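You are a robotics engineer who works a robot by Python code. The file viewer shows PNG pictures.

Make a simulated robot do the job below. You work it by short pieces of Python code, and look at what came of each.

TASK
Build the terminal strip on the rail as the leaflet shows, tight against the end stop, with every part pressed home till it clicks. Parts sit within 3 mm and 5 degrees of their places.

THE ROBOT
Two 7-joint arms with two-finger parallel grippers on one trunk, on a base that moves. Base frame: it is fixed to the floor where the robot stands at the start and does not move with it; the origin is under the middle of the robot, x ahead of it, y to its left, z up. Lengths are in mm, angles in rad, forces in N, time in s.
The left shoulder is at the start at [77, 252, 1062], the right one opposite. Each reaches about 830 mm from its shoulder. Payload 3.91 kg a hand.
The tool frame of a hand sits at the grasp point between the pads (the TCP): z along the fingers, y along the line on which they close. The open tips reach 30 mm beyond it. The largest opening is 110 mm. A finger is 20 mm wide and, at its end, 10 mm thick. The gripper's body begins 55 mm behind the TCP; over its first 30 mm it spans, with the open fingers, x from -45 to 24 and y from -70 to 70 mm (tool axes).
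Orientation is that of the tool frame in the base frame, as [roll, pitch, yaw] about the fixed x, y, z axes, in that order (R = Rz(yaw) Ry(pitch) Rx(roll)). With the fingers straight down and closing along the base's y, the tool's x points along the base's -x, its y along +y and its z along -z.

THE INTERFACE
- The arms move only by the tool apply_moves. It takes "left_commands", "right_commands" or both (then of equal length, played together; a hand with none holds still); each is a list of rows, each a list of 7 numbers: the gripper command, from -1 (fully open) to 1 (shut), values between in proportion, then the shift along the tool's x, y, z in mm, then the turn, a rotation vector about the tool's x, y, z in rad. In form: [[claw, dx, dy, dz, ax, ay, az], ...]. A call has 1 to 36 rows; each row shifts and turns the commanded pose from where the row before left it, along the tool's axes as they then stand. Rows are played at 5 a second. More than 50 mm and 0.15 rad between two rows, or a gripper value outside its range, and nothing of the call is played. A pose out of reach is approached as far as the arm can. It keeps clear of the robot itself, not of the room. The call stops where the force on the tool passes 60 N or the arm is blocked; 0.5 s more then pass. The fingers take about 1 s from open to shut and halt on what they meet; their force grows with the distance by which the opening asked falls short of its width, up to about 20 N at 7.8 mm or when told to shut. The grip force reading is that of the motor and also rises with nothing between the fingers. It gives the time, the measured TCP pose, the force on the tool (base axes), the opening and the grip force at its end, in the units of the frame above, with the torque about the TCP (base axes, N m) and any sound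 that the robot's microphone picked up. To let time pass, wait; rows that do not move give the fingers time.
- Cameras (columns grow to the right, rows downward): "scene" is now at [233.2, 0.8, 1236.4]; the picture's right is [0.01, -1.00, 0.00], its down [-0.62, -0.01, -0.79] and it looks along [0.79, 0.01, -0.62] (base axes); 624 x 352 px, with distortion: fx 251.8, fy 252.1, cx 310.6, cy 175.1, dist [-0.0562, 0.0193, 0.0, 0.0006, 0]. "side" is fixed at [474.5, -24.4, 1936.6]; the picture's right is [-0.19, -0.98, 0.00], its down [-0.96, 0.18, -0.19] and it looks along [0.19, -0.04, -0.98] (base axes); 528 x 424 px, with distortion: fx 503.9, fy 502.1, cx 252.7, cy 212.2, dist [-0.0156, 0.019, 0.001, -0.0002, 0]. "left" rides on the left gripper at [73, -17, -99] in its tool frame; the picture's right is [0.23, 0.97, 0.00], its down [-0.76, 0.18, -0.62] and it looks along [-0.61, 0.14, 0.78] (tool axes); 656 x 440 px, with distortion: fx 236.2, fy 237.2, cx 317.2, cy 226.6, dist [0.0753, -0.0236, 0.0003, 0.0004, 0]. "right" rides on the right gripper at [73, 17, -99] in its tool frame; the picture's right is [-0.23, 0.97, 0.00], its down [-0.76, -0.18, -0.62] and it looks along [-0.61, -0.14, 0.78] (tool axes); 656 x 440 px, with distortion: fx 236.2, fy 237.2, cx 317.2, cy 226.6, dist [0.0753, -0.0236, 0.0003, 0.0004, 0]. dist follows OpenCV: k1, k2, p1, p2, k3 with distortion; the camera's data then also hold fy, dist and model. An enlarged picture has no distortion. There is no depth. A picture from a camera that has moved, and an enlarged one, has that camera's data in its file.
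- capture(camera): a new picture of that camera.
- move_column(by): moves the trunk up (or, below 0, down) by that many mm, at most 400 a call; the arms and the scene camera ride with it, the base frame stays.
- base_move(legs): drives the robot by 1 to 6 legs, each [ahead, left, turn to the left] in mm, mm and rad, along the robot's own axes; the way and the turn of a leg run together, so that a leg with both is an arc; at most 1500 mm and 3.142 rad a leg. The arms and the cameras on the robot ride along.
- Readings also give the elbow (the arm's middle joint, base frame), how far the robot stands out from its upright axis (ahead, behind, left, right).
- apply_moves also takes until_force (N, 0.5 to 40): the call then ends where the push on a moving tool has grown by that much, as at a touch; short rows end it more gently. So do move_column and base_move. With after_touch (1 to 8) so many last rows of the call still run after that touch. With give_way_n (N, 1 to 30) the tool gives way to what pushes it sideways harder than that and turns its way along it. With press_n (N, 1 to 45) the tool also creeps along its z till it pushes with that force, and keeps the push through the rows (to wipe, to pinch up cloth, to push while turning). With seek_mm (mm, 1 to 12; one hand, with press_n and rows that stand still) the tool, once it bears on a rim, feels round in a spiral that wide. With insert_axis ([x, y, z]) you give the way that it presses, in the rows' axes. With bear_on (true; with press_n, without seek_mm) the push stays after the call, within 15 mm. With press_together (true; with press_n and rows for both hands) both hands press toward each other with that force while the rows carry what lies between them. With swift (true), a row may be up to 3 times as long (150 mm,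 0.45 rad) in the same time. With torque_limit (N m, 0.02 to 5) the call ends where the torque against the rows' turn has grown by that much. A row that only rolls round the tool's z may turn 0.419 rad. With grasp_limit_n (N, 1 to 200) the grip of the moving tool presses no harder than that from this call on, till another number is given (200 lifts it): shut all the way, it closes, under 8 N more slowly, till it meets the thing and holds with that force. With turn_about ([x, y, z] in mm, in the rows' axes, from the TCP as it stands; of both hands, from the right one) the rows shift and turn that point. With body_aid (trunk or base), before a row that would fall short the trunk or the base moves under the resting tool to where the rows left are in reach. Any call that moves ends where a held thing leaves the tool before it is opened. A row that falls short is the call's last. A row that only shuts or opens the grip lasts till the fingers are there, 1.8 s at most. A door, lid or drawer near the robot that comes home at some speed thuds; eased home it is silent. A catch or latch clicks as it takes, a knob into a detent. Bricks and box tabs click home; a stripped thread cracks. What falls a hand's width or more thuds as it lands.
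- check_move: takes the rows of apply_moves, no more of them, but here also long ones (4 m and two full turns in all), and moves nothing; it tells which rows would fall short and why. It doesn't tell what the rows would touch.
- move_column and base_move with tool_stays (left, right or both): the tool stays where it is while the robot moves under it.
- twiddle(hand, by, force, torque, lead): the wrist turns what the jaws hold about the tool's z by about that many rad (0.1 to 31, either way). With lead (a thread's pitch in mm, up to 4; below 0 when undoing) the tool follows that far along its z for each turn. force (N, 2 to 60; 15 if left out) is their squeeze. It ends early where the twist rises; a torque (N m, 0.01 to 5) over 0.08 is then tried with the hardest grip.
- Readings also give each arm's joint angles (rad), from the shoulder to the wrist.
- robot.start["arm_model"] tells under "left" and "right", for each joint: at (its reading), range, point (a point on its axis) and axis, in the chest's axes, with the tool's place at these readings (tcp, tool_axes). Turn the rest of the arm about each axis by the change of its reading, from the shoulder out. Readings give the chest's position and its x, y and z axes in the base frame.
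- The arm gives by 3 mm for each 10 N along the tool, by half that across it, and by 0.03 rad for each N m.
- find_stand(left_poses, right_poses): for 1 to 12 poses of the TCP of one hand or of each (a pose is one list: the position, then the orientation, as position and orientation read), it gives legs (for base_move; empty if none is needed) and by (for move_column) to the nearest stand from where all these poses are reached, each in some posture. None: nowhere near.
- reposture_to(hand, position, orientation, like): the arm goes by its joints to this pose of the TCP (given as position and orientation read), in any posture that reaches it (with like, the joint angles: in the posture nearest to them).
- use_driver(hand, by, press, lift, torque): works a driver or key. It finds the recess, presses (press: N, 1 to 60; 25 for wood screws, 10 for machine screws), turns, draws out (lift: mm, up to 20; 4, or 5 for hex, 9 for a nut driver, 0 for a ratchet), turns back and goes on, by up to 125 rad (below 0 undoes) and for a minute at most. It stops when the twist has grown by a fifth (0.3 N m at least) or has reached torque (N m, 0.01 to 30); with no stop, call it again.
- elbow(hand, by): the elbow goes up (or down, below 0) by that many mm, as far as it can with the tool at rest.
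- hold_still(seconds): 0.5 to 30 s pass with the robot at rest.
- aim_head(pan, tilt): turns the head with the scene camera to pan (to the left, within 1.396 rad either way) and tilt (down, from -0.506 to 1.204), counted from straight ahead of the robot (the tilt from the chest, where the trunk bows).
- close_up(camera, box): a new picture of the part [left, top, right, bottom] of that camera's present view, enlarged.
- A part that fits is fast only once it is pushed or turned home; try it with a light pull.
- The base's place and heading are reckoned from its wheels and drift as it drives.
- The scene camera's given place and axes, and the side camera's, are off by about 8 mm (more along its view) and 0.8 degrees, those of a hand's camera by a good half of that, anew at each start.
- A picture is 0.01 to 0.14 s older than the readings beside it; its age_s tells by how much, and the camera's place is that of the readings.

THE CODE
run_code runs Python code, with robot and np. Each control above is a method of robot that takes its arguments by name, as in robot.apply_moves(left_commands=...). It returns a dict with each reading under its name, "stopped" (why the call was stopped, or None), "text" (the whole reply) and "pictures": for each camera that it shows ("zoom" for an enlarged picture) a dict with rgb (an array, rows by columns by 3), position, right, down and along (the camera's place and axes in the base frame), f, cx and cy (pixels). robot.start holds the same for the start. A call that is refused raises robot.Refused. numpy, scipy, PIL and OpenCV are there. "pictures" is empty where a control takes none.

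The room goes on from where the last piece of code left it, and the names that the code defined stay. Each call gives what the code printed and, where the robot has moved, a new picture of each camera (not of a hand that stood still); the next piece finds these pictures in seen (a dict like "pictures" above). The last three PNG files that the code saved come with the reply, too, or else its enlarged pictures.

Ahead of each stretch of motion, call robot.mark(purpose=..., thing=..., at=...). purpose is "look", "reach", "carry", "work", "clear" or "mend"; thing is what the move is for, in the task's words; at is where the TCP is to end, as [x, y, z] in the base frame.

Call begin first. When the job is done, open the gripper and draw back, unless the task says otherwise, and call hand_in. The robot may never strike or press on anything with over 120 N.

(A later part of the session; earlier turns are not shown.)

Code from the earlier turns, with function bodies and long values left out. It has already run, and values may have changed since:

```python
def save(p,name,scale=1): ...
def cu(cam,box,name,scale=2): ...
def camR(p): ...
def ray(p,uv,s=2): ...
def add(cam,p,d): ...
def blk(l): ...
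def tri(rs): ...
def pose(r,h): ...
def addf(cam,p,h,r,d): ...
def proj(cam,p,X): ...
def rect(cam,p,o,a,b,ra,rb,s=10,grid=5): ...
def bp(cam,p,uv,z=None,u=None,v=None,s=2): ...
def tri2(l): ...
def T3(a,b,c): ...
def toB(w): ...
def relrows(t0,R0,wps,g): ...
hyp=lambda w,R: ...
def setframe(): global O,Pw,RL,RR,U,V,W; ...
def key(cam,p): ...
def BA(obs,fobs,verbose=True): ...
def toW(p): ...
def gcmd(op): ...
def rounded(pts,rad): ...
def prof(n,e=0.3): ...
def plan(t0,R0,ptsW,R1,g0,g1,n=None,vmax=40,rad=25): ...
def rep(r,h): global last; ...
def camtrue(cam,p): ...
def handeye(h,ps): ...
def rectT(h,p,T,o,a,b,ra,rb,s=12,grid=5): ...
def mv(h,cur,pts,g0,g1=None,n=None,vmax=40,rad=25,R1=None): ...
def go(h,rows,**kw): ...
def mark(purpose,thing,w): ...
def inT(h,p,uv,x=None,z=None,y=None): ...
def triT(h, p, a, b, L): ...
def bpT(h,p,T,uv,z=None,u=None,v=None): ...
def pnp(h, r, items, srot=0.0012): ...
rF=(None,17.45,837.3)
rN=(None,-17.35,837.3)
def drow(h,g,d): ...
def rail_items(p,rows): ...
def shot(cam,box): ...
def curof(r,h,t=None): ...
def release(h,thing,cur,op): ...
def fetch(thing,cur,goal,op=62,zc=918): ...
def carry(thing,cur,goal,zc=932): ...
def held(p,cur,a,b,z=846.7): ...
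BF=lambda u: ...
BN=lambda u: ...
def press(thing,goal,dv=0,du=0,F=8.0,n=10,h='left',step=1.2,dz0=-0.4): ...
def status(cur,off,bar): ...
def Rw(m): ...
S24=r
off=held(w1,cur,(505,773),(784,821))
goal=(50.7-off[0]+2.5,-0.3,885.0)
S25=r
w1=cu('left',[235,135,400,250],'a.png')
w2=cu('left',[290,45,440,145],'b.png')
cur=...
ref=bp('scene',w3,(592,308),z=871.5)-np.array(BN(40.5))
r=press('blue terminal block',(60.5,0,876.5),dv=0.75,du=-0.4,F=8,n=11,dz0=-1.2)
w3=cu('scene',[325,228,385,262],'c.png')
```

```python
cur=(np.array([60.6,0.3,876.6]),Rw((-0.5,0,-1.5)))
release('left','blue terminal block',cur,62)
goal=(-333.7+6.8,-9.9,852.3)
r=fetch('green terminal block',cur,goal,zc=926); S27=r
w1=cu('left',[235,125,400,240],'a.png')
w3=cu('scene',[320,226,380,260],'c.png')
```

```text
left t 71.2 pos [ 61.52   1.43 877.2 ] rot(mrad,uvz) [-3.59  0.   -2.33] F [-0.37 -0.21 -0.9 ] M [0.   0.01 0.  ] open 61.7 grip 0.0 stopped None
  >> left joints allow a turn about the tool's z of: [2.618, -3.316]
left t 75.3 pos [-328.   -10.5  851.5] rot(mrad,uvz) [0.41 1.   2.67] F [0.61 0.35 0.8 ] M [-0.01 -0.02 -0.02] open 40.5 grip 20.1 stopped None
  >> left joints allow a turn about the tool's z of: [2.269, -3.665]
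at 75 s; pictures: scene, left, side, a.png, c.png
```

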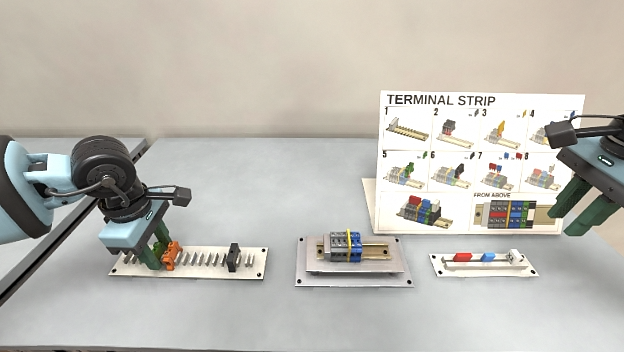

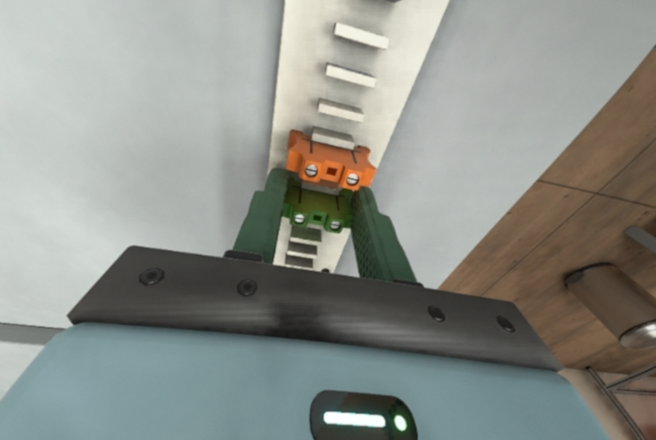

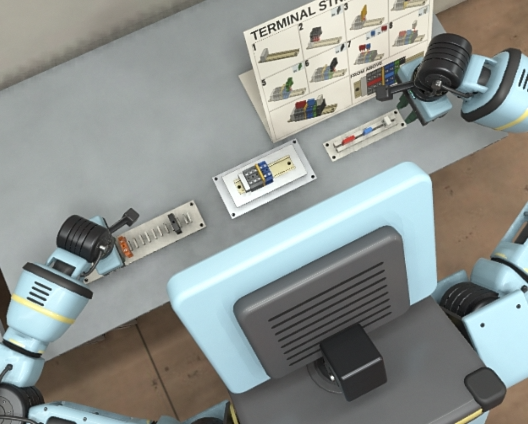

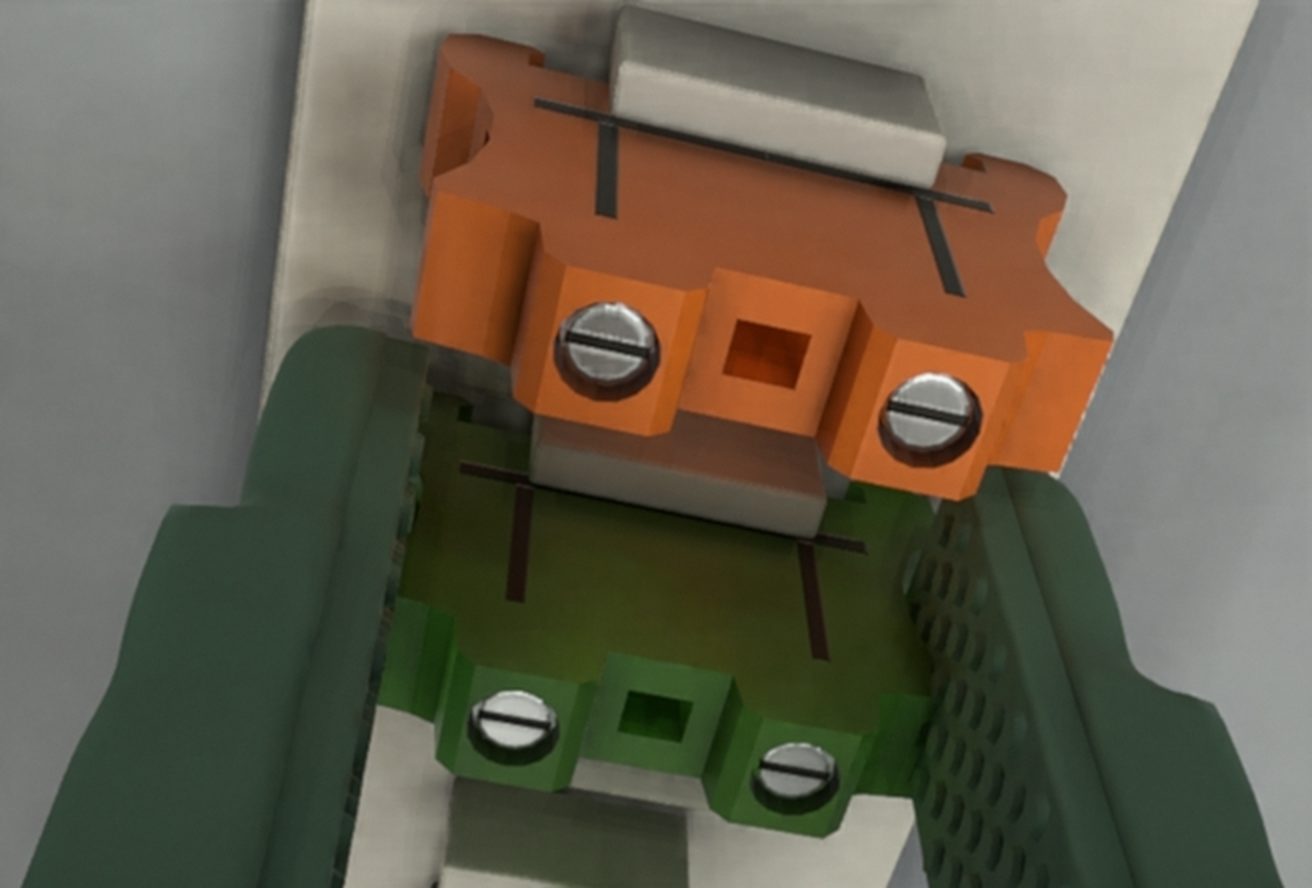

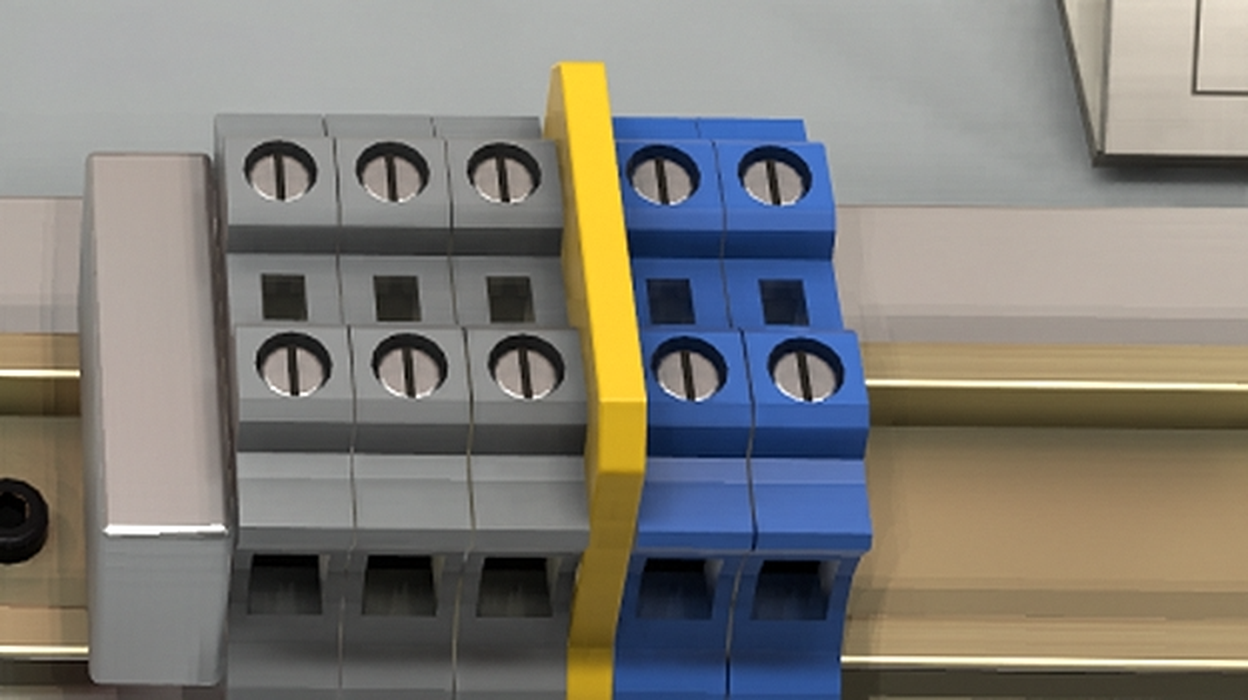

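```python
ref=bp('scene',w3,(526,368),z=871.5)-np.array(BN(26.2))
print('blue2',bp('scene',w3,(806,371),z=871.5)-ref,bp('scene',w3,(774,176),z=871.5)-ref)
cur=pnp('left',S27,[(w1,Pw['orf'],(607,351)),(w1,Pw['orn'],(930,419))])
off=held(w1,cur,(513,727),(795,778))
print(triT('left',w1,(513,727),(795,778),21.0))
w2=cu('scene',[125,228,185,278],'b.png')
```

```text
blue2 [ 50.78 -10.44 871.5 ] [ 50.77  10.63 871.5 ]
TCP [-327.72   -9.73  852.06] vs reading [0.29 0.77 0.56] rot [0.32 0.98 2.55] res mm [-0.08 -0.14  0.06  0.14]
[-333.61    0.87  846.7 ] [-333.61  -20.    846.7 ] in tool [-5.88 -0.17  5.37]
(array([ -6.35, -10.55,   6.03]), array([-6.41, 10.45,  6.03]))
at 75 s; pictures: b.png
```

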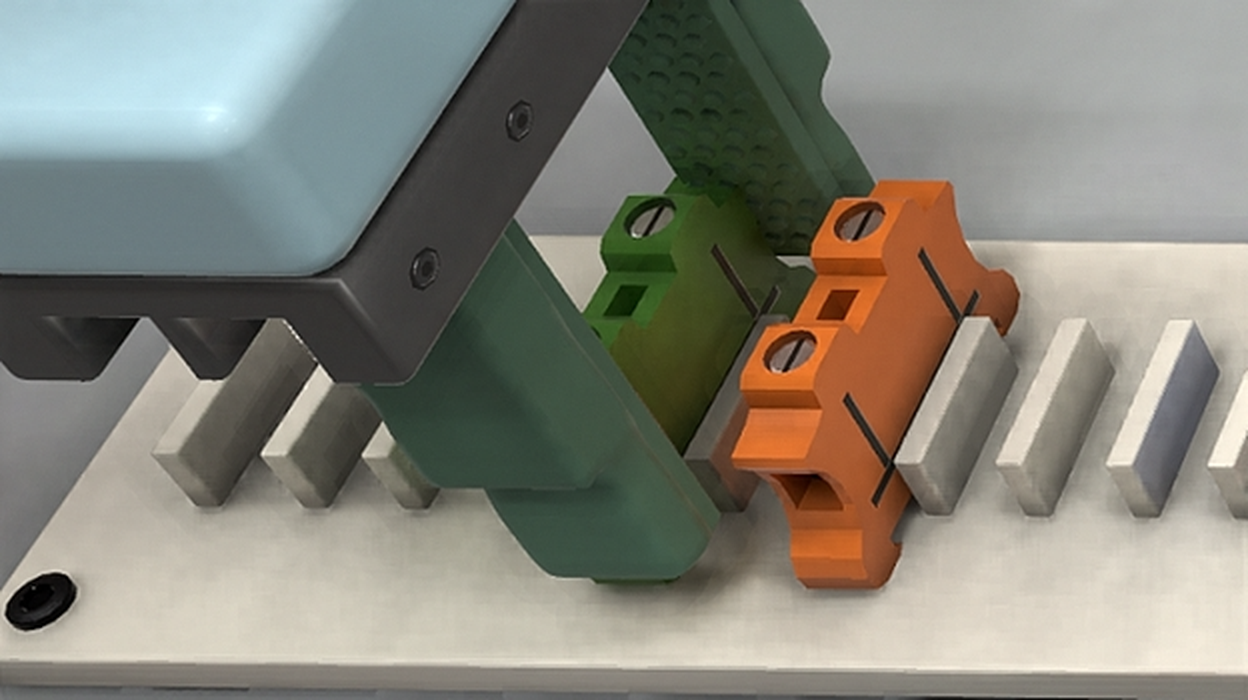

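```python
goal=(60.95-off[0]+2.8,0,885.5)
r=carry('green terminal block',(cur[0],Rw((0,0.5,1))),goal,zc=942); S28=r
w1=cu('left',[235,135,400,250],'a.png')
w2=cu('left',[280,55,430,155],'b.png')
w3=cu('scene',[330,228,390,262],'c.png')
```

```text
left t 78.9 pos [ 71.44   1.33 885.3 ] rot(mrad,uvz) [1.59 1.   2.67] F [-0.05  0.95  0.2 ] M [ 0.   -0.02  0.01] open 40.5 grip 20.2 stopped None
  >> left joints allow a turn about the tool's z of: [2.618, -3.316]
at 79 s; pictures: scene, left, side, a.png, b.png, c.png
```

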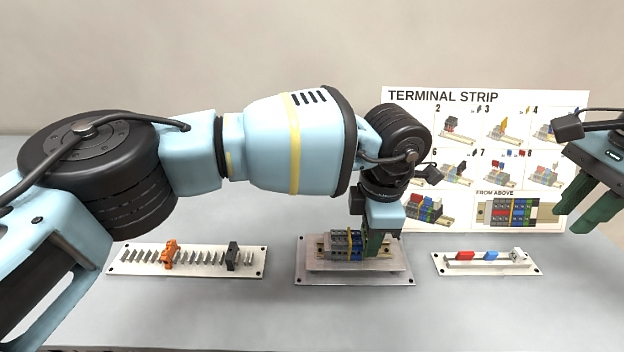

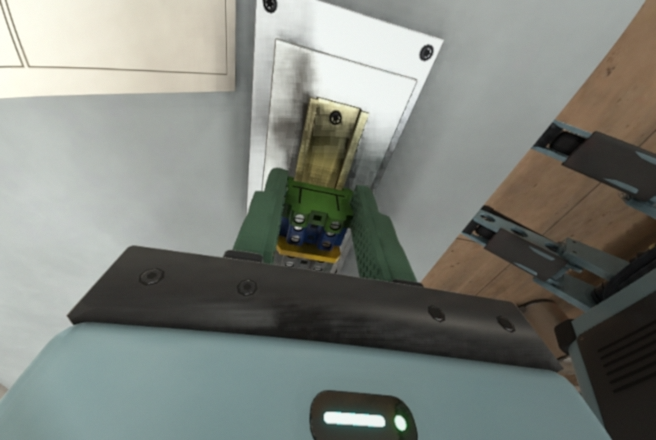

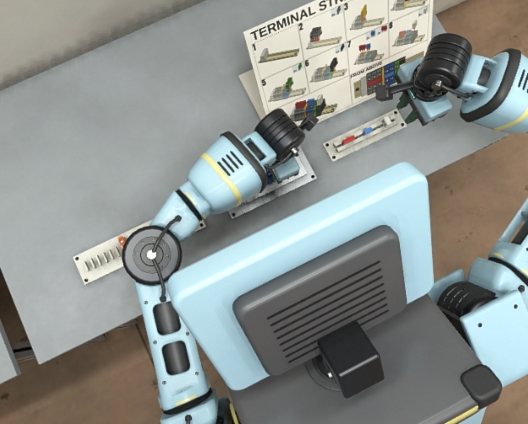

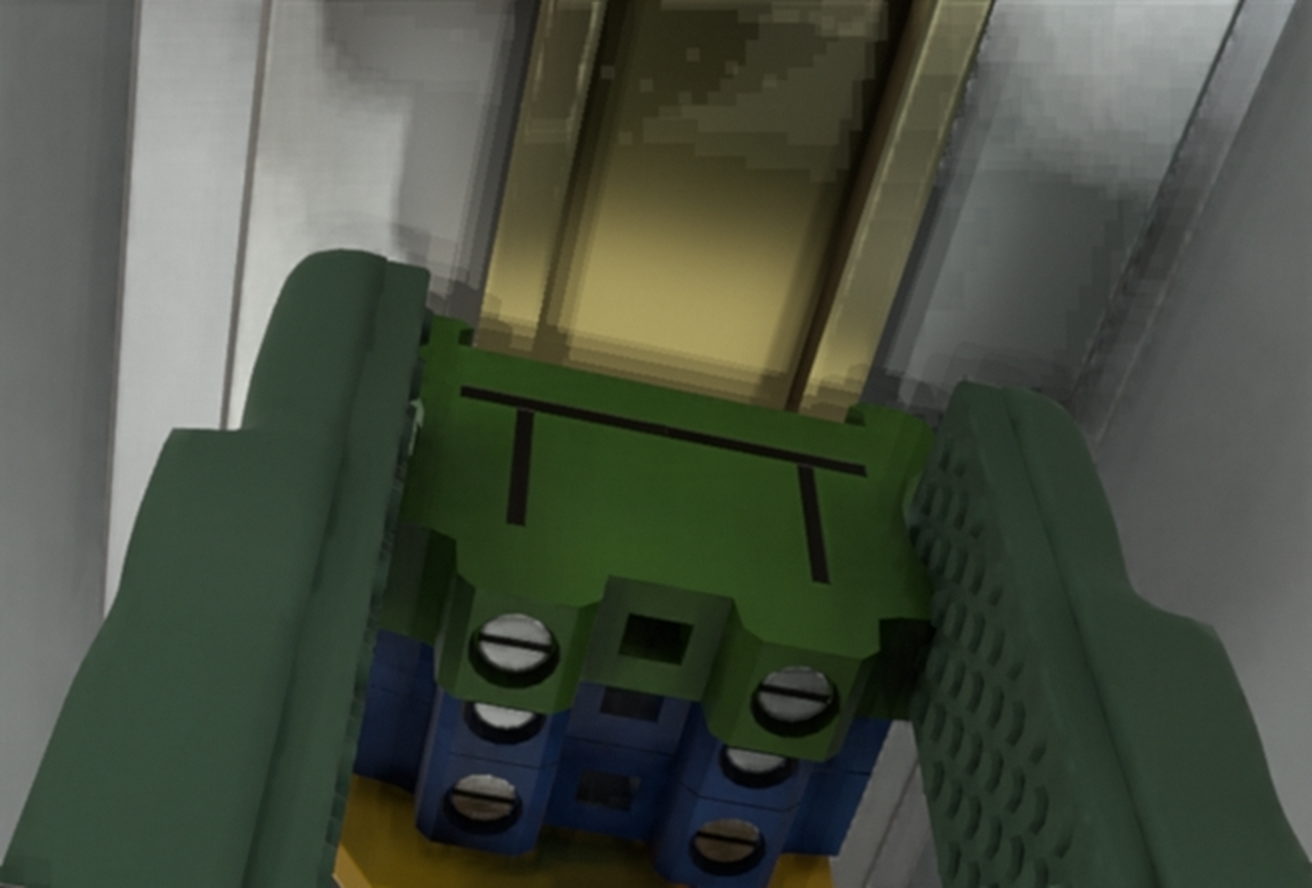

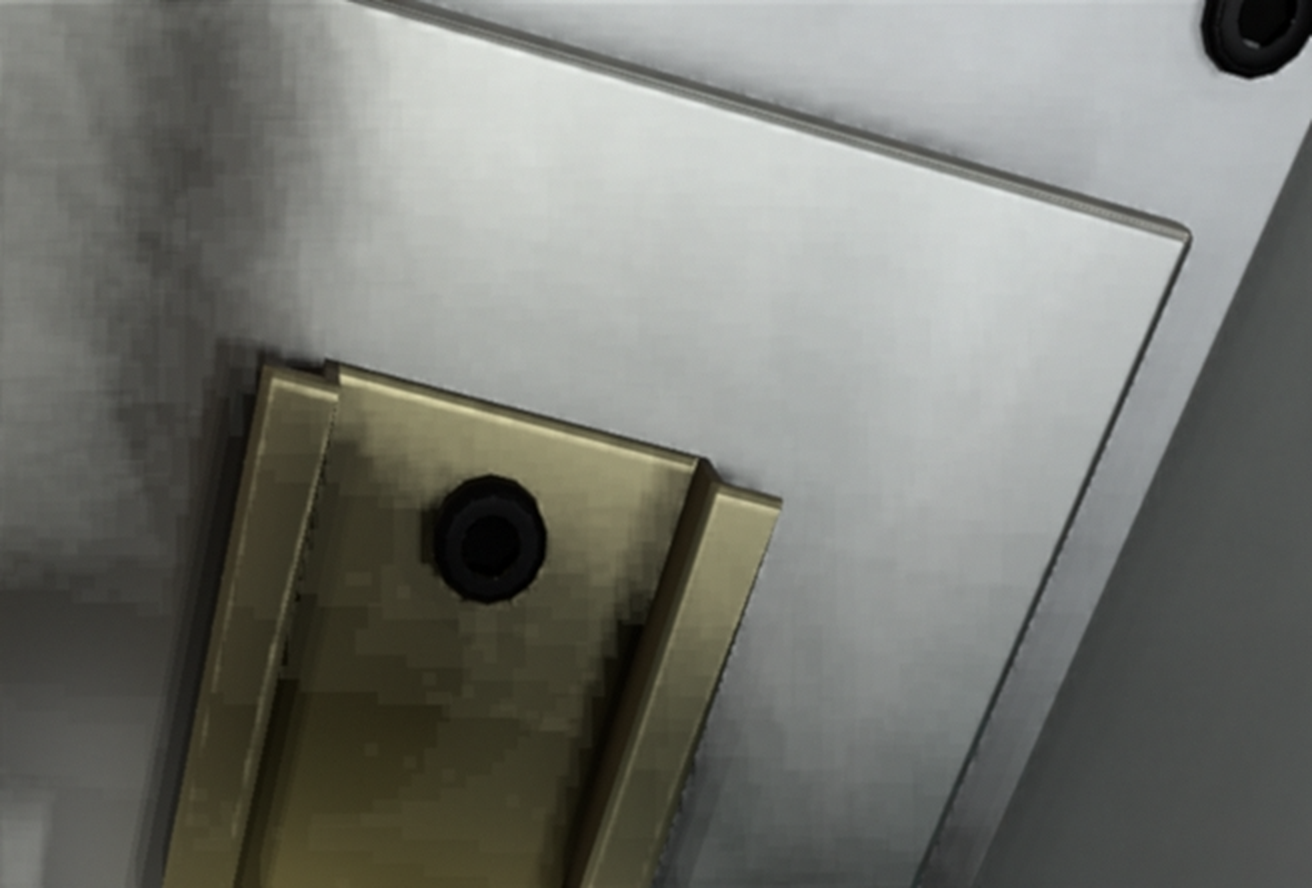

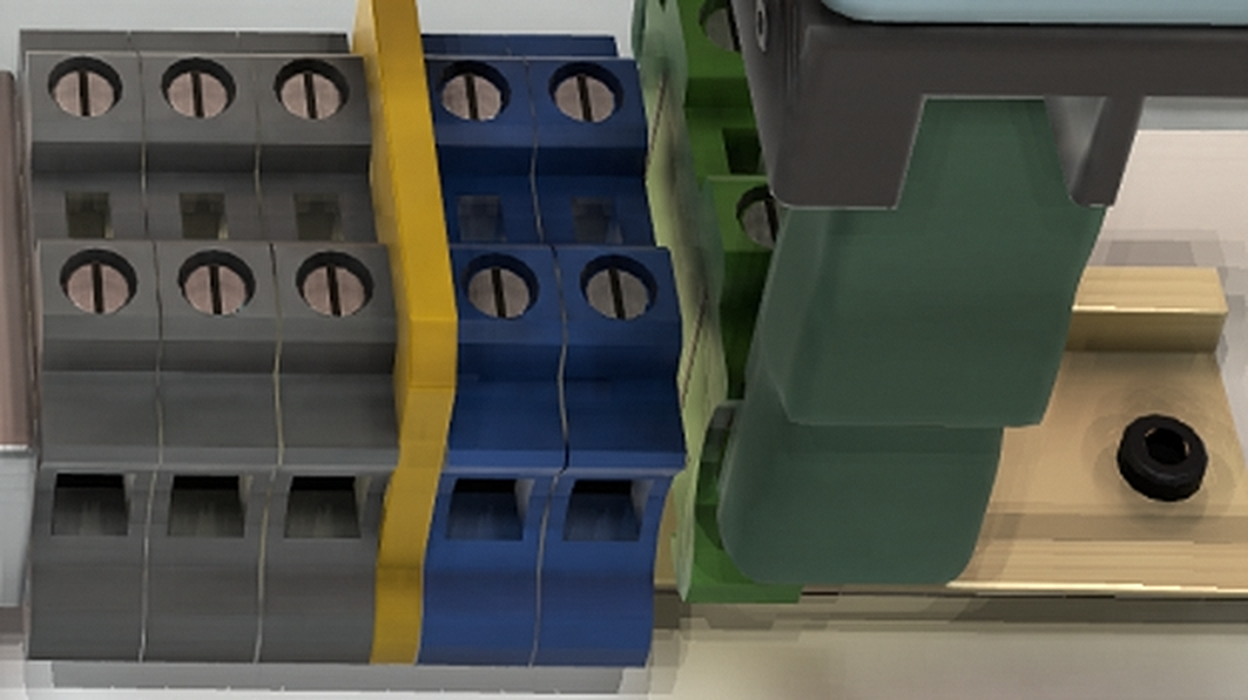

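```python
cur=pnp('left',S28,[(w1,rF,(540,0)),(w1,rF,(480,310)),(w1,rN,(993,0)),(w1,rN,(862,400)),(w2,Pw['sR'],(491,545)),(w2,Pw['rFR'],(263,364)),(w2,Pw['rNR'],(782,499)),(w1,BF(40.5),(483,803)),(w1,BN(40.5),(727,846))])
status(cur,off,[(461,391),(866,471)])
ref=bp('scene',w3,(618,287),z=871.5)-np.array(BN(50.75)); print(ref)
print('scene: foot L',bp('scene',w3,(689,601),z=cur[0][2]-41.9)-ref,'foot R',bp('scene',w3,(797,602),z=cur[0][2]-41.9)-ref,'neighbour foot R',bp('scene',w3,(647,666),z=835)-ref)
```

```text
TCP [ 69.31   1.03 885.55] vs reading [-2.13 -0.3   0.25] rot [1.78 1.03 2.12] res mm [-0.13 -0.16 -0.14  0.37 -0.12 -0.3   0.11 -0.01 -0.06  0.21 -0.02  0.16  0.03  0.01]
held top [ 63.42   1.2  880.19] held seat [ 63.38   1.26 846.19]
v of block 1.245714215029933 (seated one read 0.25)
[0.04 0.38 0.  ]
scene: foot L [ 58.68 -23.14 843.65] foot R [ 68.18 -23.11 843.65] neighbour foot R [ 55.95 -24.14 835.  ]
at 79 s; pictures: none, as the robot has not moved
```

```python
r=press('green terminal block',(67.2,0,876.9),dv=-1.15,du=-2.15,F=8,n=11,dz0=-3.0); S29=r
w3=cu('scene',[330,228,390,262],'c.png')
```

```text
left t 81.3 pos [ 67.32  -0.87 876.8 ] rot(mrad,uvz) [0.4  3.   2.67] F [-5.43  0.23  1.1 ] M [ 0.04 -0.   -0.06] open 40.5 grip 19.8 stopped stopped in row 9 (left hand): the force on the tool changed by as much as was asked; the commanded pose now lies on the row's line, as far along as the tool got
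  >> left joints allow a turn about the tool's z of: [2.618, -3.316]
  >> heard: snap
  >> stopped in row 9 (left hand): the force on the tool changed by as much as was asked; the commanded pose now lies on the row's line, as far along as the tool got
at 81 s; pictures: scene, left, side, c.png
```

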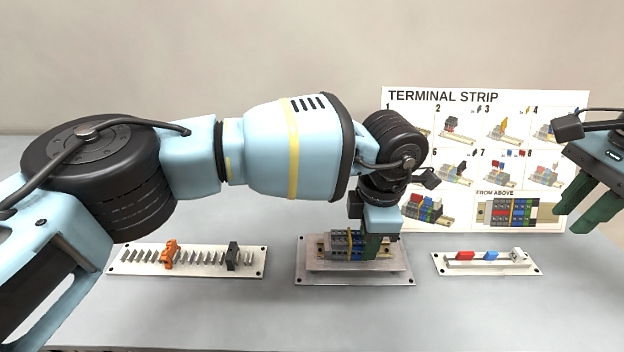

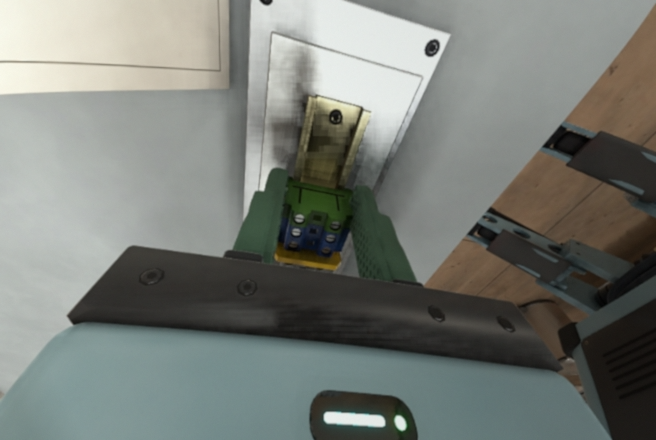

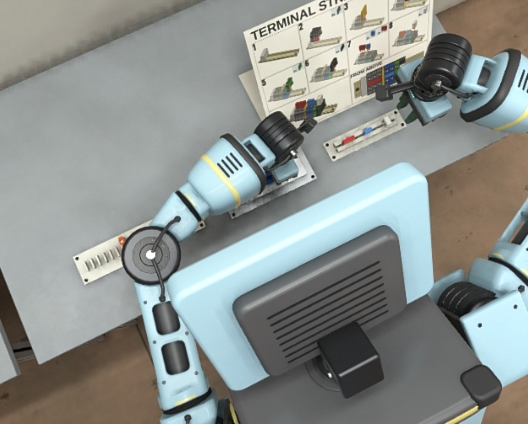

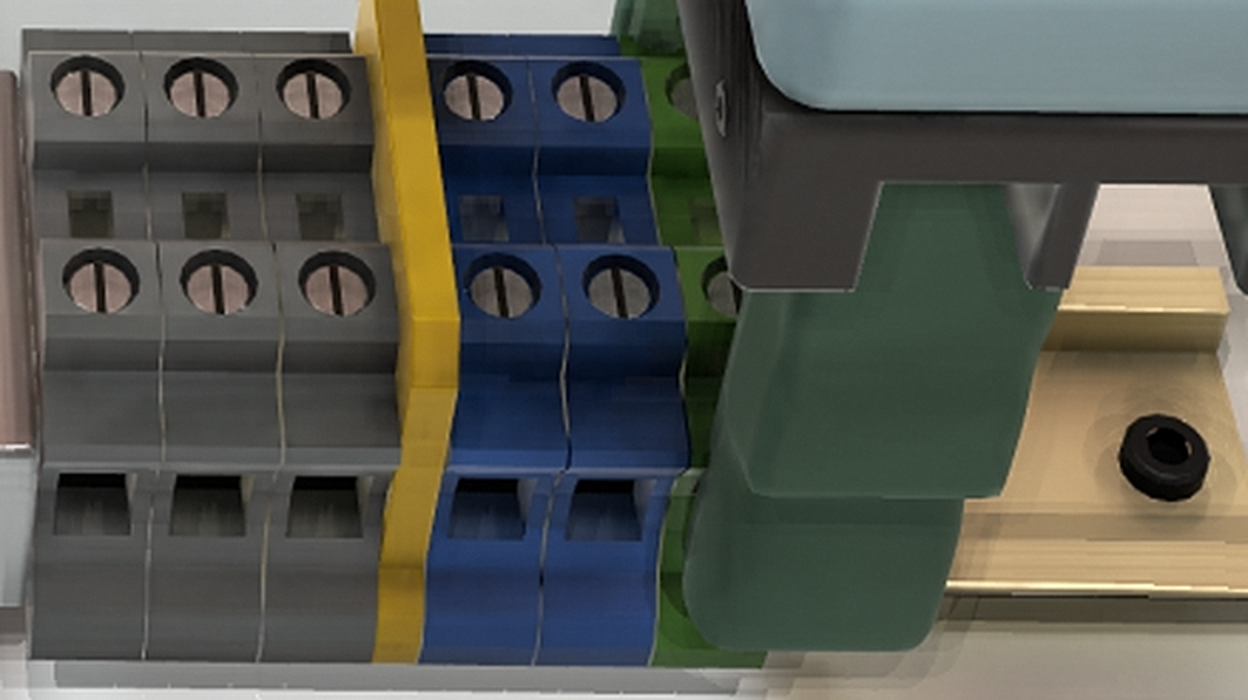

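```python
cur=(np.array([67.5,-0.1,876.7]),Rw((0.5,1.5,2)))
release('left','green terminal block',cur,62)
goal=(-184.0+6.5,-9.9,852.3)
r=fetch('black end clamp',cur,goal,zc=926); S30=r
w1=cu('left',[235,125,400,240],'a.png')
w2=cu('left',[255,30,435,155],'b.png')
w3=cu('scene',[322,226,386,262],'c.png')
```

```text
left t 82.2 pos [ 67.17  -1.03 876.8 ] rot(mrad,uvz) [0.41 1.   2.67] F [ 0.94 -0.36 -1.  ] M [0.03 0.02 0.  ] open 61.6 grip 0.1 stopped None
  >> left joints allow a turn about the tool's z of: [2.618, -3.316]
left t 85.8 pos [-177.85  -12.26  853.  ] rot(mrad,uvz) [0.41 1.   2.67] F [-0.35 -0.53 -0.5 ] M [ 0.01 -0.02 -0.03] open 40.4 grip 19.7 stopped None
  >> left joints allow a turn about the tool's z of: [2.618, -3.316]
at 86 s; pictures: scene, left, side, a.png, b.png, c.png
```

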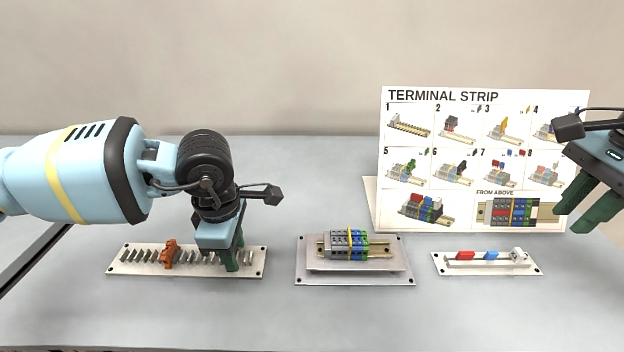

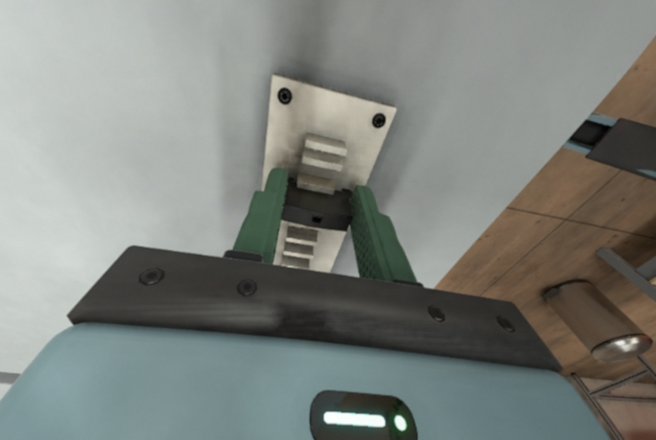

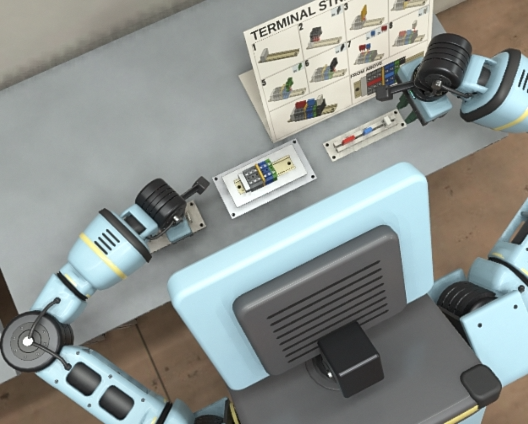

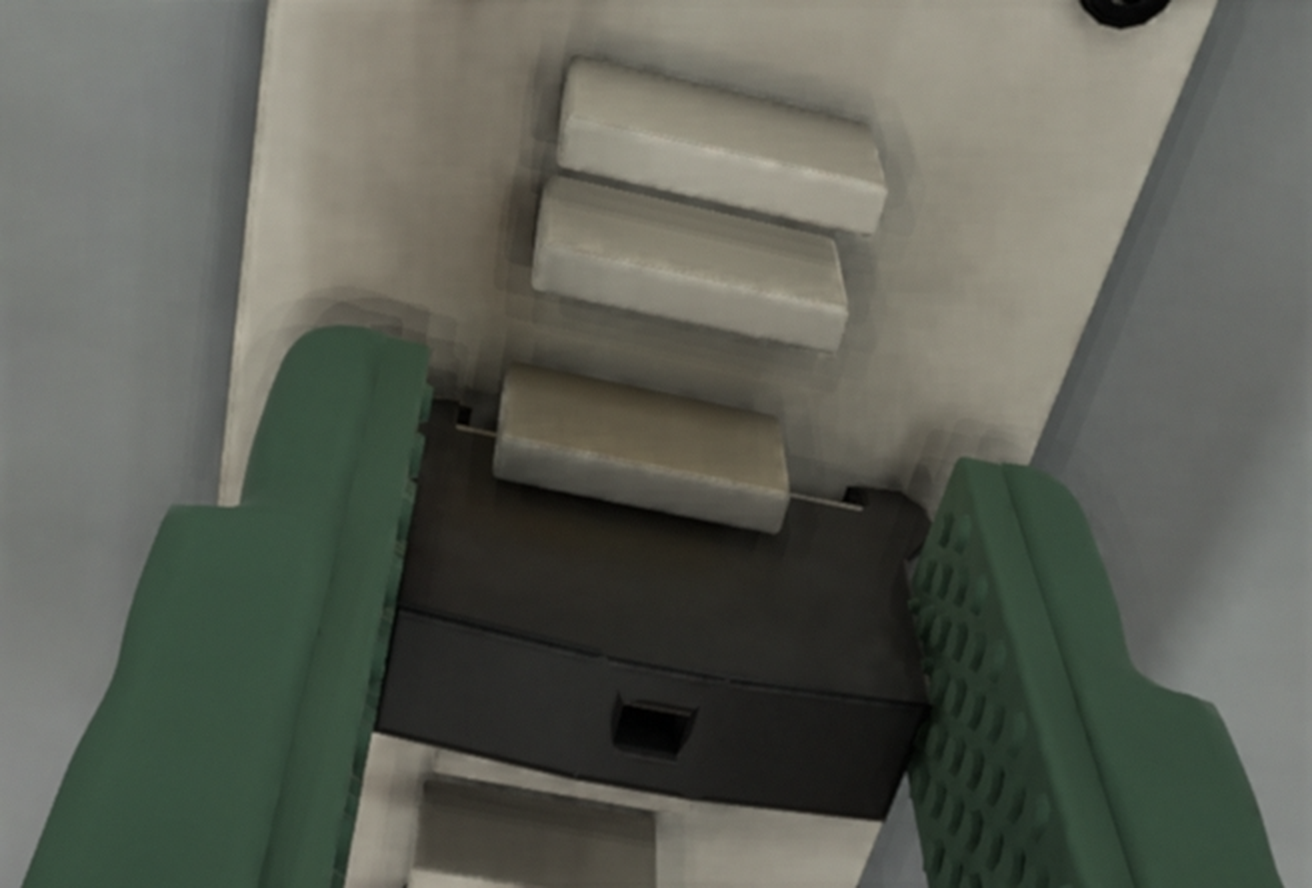

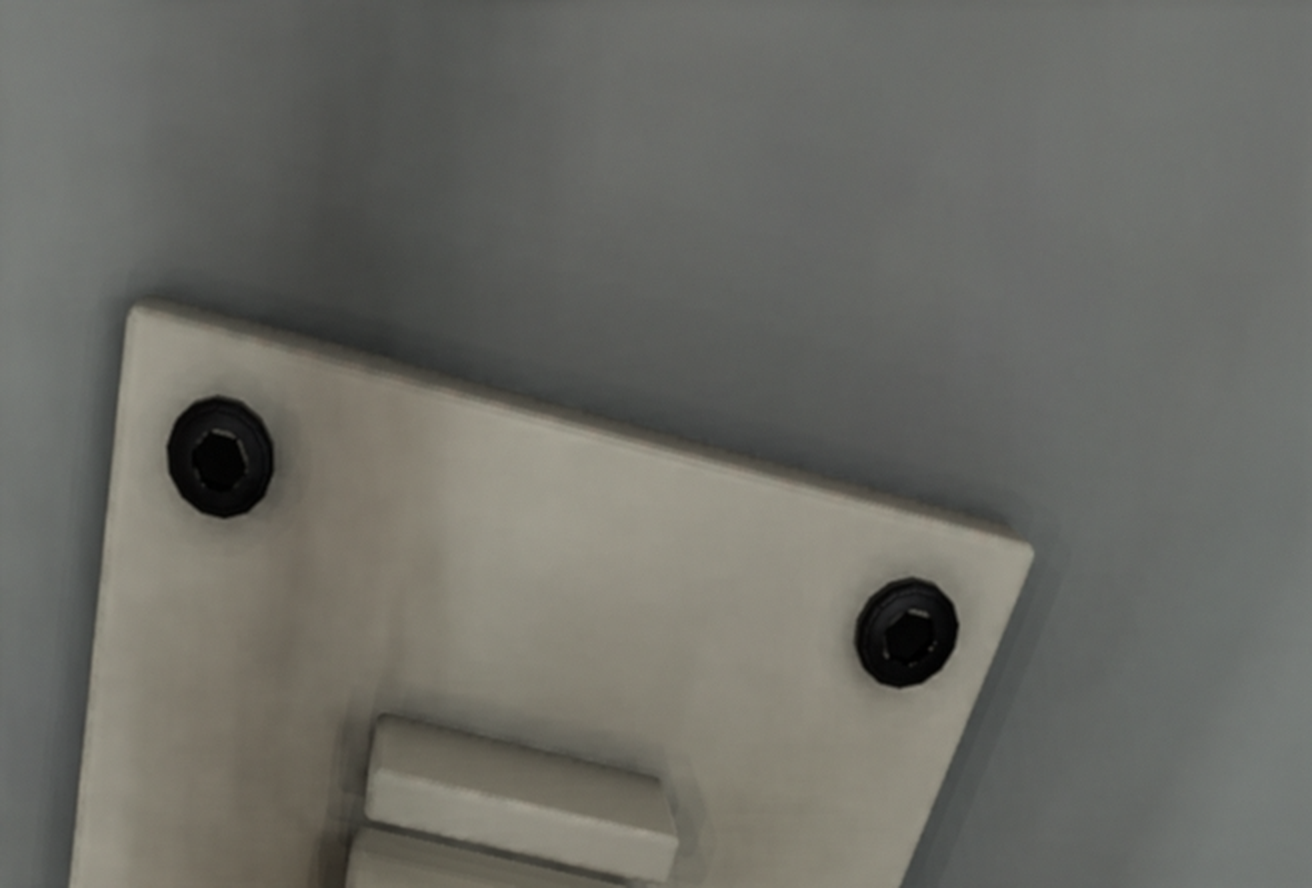

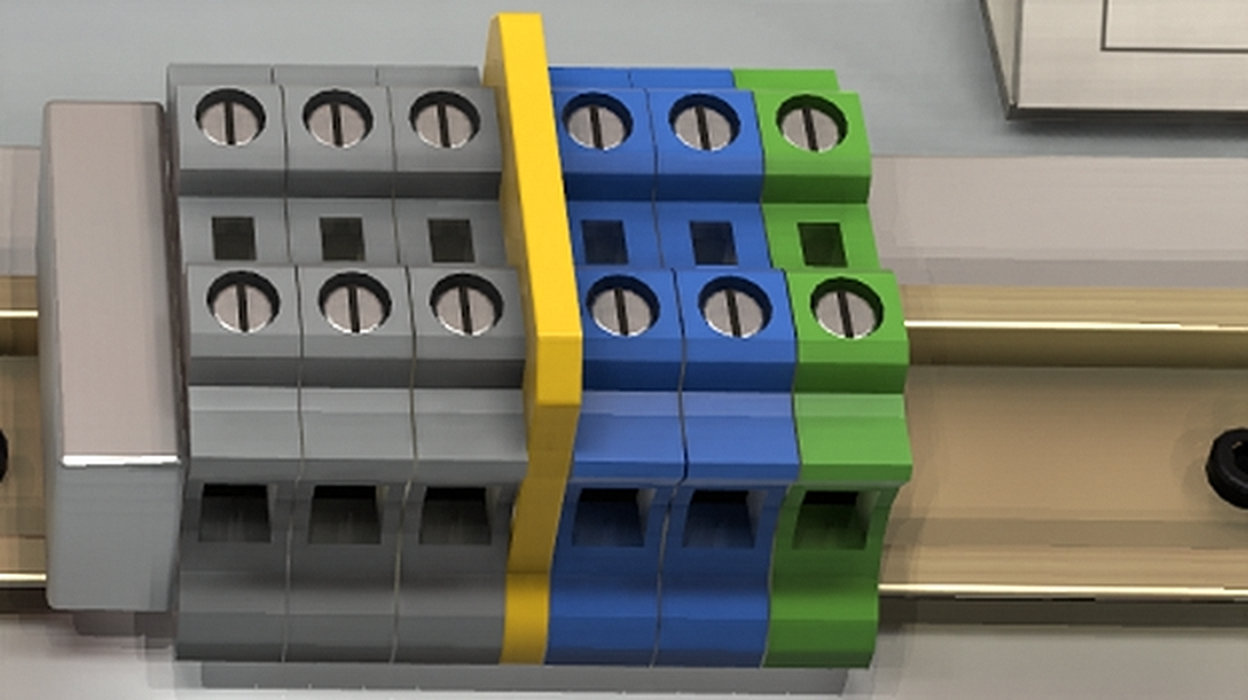

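```python
ref=bp('scene',w3,(466,304),z=871.5)-np.array(BN(26.2))
print('green',bp('scene',w3,(847,308),z=871.5)-ref,bp('scene',w3,(812,123),z=871.5)-ref)
cur=pnp('left',S30,[(w2,Pw['RFR'],(220,461)),(w2,Pw['RNR'],(909,636))])
print([bpT('left',w1,cur,uv,z=841) for uv in [(399,608),(928,706),(376,731),(884,821)]],bpT('left',w1,cur,(653,729),z=842.5),[bpT('left',w1,cur,uv,z=812.8) for uv in [(457,427),(862,509)]])
offk=cur[1].T@(bpT('left',w1,cur,(653,729),z=842.5)-cur[0]); print(offk)
goal=(72.15-offk[0]+2.5,0,885.5)
r=carry('black end clamp',(cur[0],Rw((0.4,1,2))),goal,zc=942); S31=r
w1=cu('left',[235,125,400,240],'a.png')
w2=cu('left',[270,65,420,165],'b.png')
w3=cu('scene',[335,228,395,262],'c.png')
```

```text
green [ 61.01 -10.44 871.5 ] [ 61.02  10.55 871.5 ]
TCP [-176.26  -12.38  853.02] vs reading [ 1.59 -0.13  0.02] rot [0.37 0.9  2.56] res mm [-0.01 -0.04  0.02  0.02]
[array([-178.44,    7.58,  841.  ]), array([-178.26,  -32.41,  841.  ]), array([-189.85,    7.67,  841.  ]), array([-189.78,  -32.61,  841.  ])] [-183.88  -12.47  842.5 ] [array([-178.39,    5.5 ,  812.8 ]), array([-178.31,  -30.06,  812.8 ])]
[-7.61  0.07 10.52]
left t 88.8 pos [ 81.91  -0.56 886.3 ] rot(mrad,uvz) [0.41 1.   2.67] F [0.74 0.83 0.6 ] M [-0.02  0.01 -0.02] open 40.4 grip 19.7 stopped None
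  >> left joints allow a turn about the tool's z of: [2.618, -3.316]
at 89 s; pictures: scene, left, side, a.png, b.png, c.png
```

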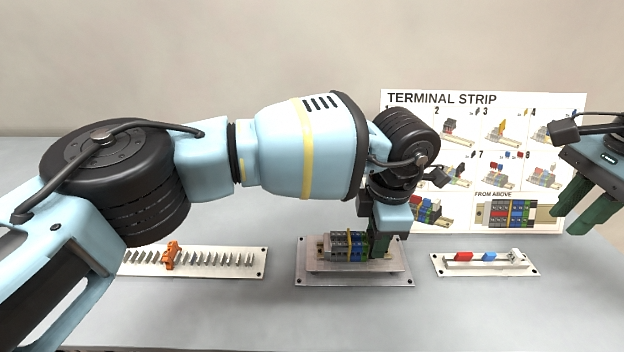

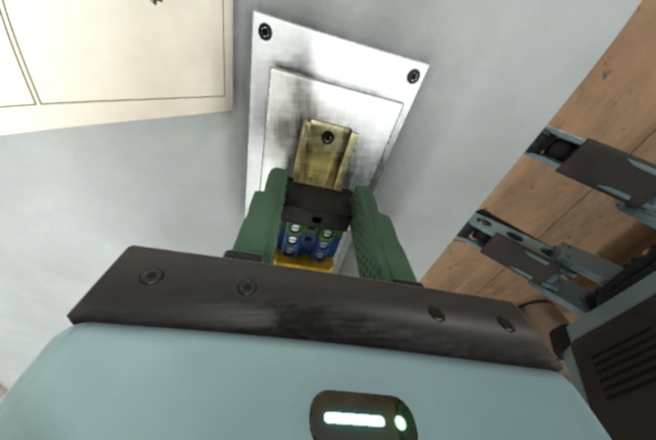

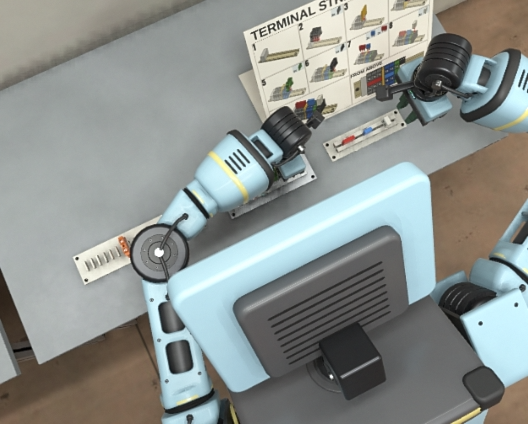

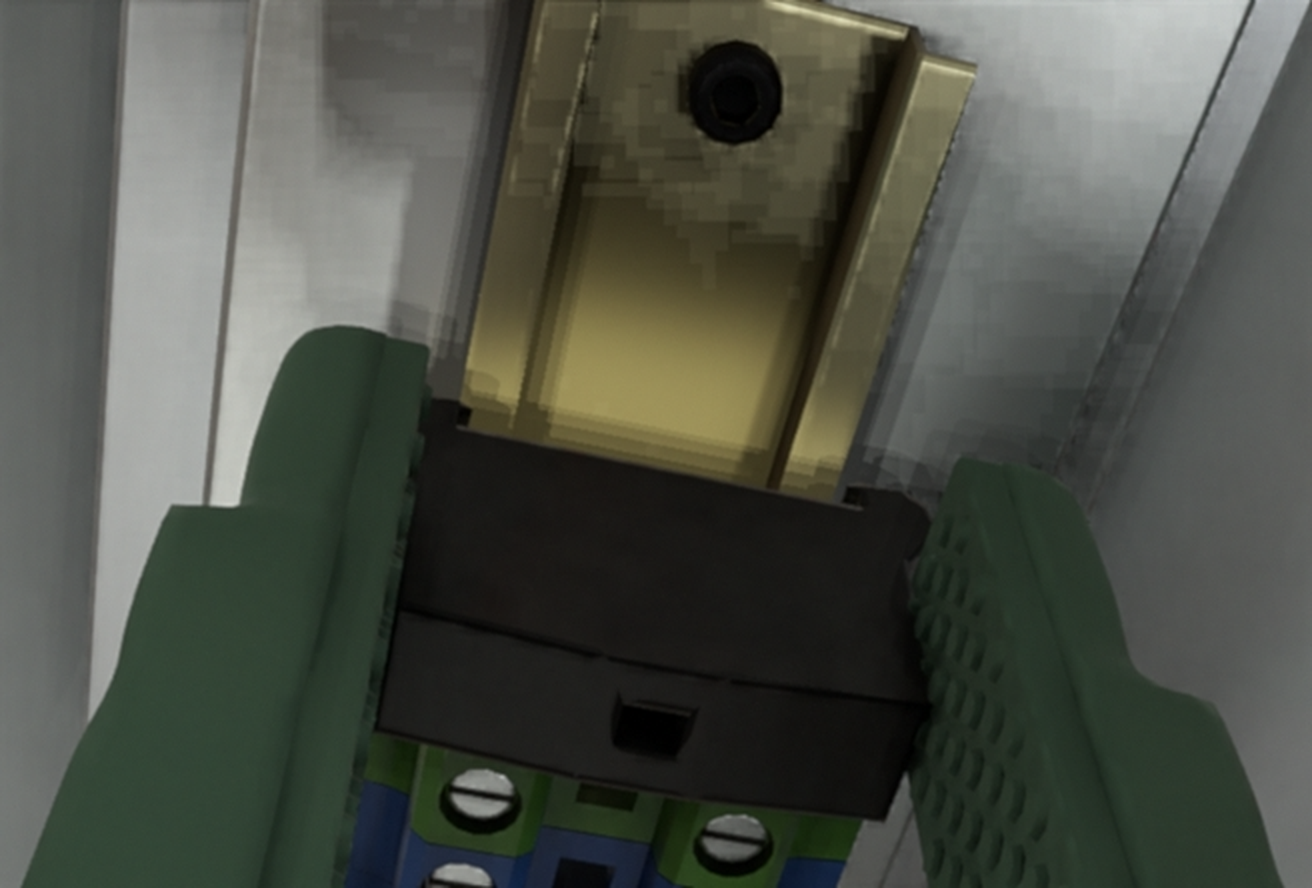

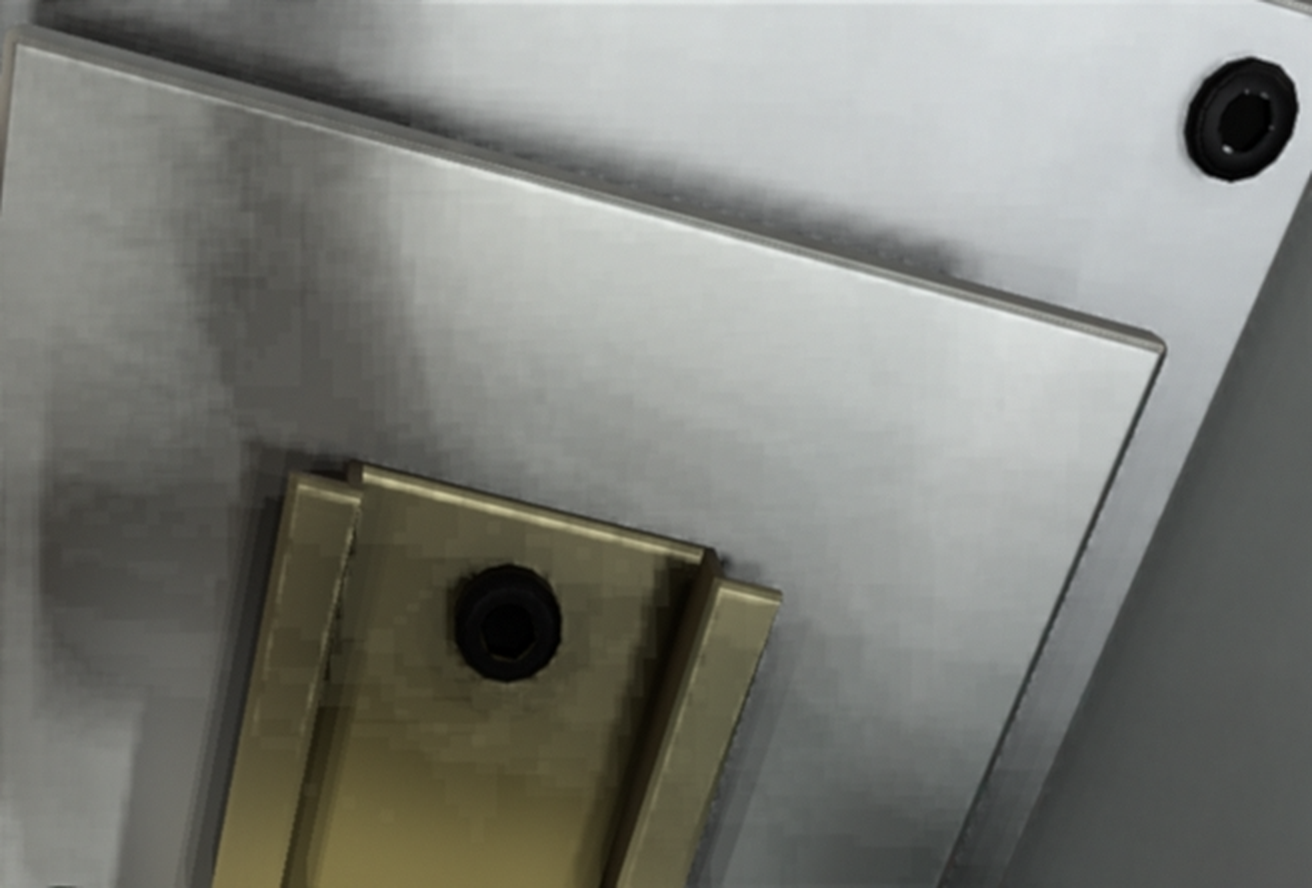

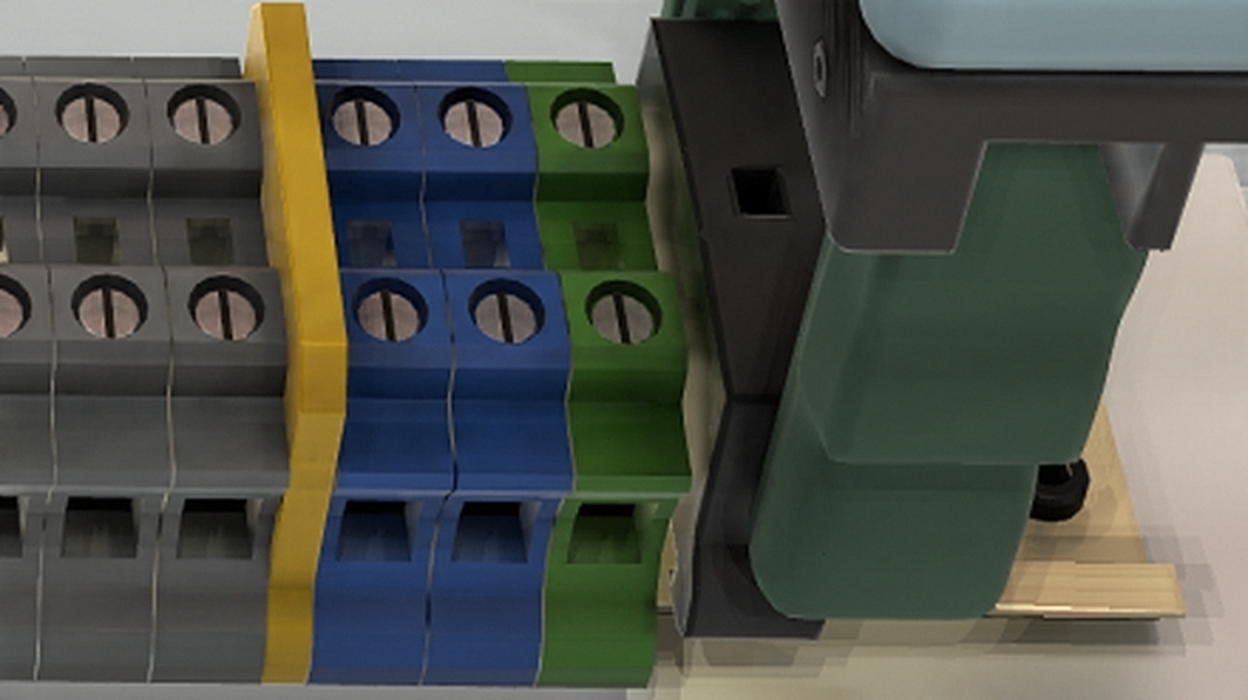

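```python
cur=pnp('left',S31,[(w1,rF,(534,0)),(w1,rF,(463,390)),(w1,rN,(838,490)),(w2,Pw['sR'],(508,629)),(w2,Pw['rFR'],(291,472)),(w2,Pw['rNR'],(782,593)),(w2,Pw['BNR'],(1246,120)),(w1,BF(61.0),(480,800)),(w1,BN(61.0),(733,844))])
print('hole',cur[0]+cur[1]@offk,'seat',[bpT('left',w1,cur,uv,z=cur[0][2]-40.2) for uv in [(457,427),(862,509)]])
ref=bp('scene',w3,(623,312),z=871.5)-np.array(BN(61.0)); print(ref)
zz=cur[0][2]
print('scene: hole',bp('scene',w3,(758,192),z=zz-10.5)-ref,'top L',bp('scene',w3,(651,18),z=zz-12)-ref,bp('scene',w3,(725,399),z=zz-12)-ref,'foot L',bp('scene',w3,(686,637),z=zz-43)-ref,'neighbour foot R',bp('scene',w3,(652,688),z=835)-ref)
```

```text
TCP [ 81.62  -0.46 886.09] vs reading [-0.28  0.1  -0.21] rot [1.19 0.47 3.36] res mm [-0.14  0.02  0.29  0.01 -0.17  0.05  0.08 -0.08  0.32 -0.03 -0.25  0.11  0.03  0.1   0.06]
hole [ 74.    -0.55 875.57] seat [array([ 79.5 ,  17.46, 845.89]), array([ 79.63, -18.09, 845.89])]
[0.07 0.38 0.  ]
scene: hole [ 73.93  -0.57 875.59] top L [ 67.97  19.96 874.09] [ 67.71 -21.1  874.09] foot L [ 68.33 -24.32 843.09] neighbour foot R [ 66.44 -24.37 835.  ]
at 89 s; pictures: none, as the robot has not moved
```

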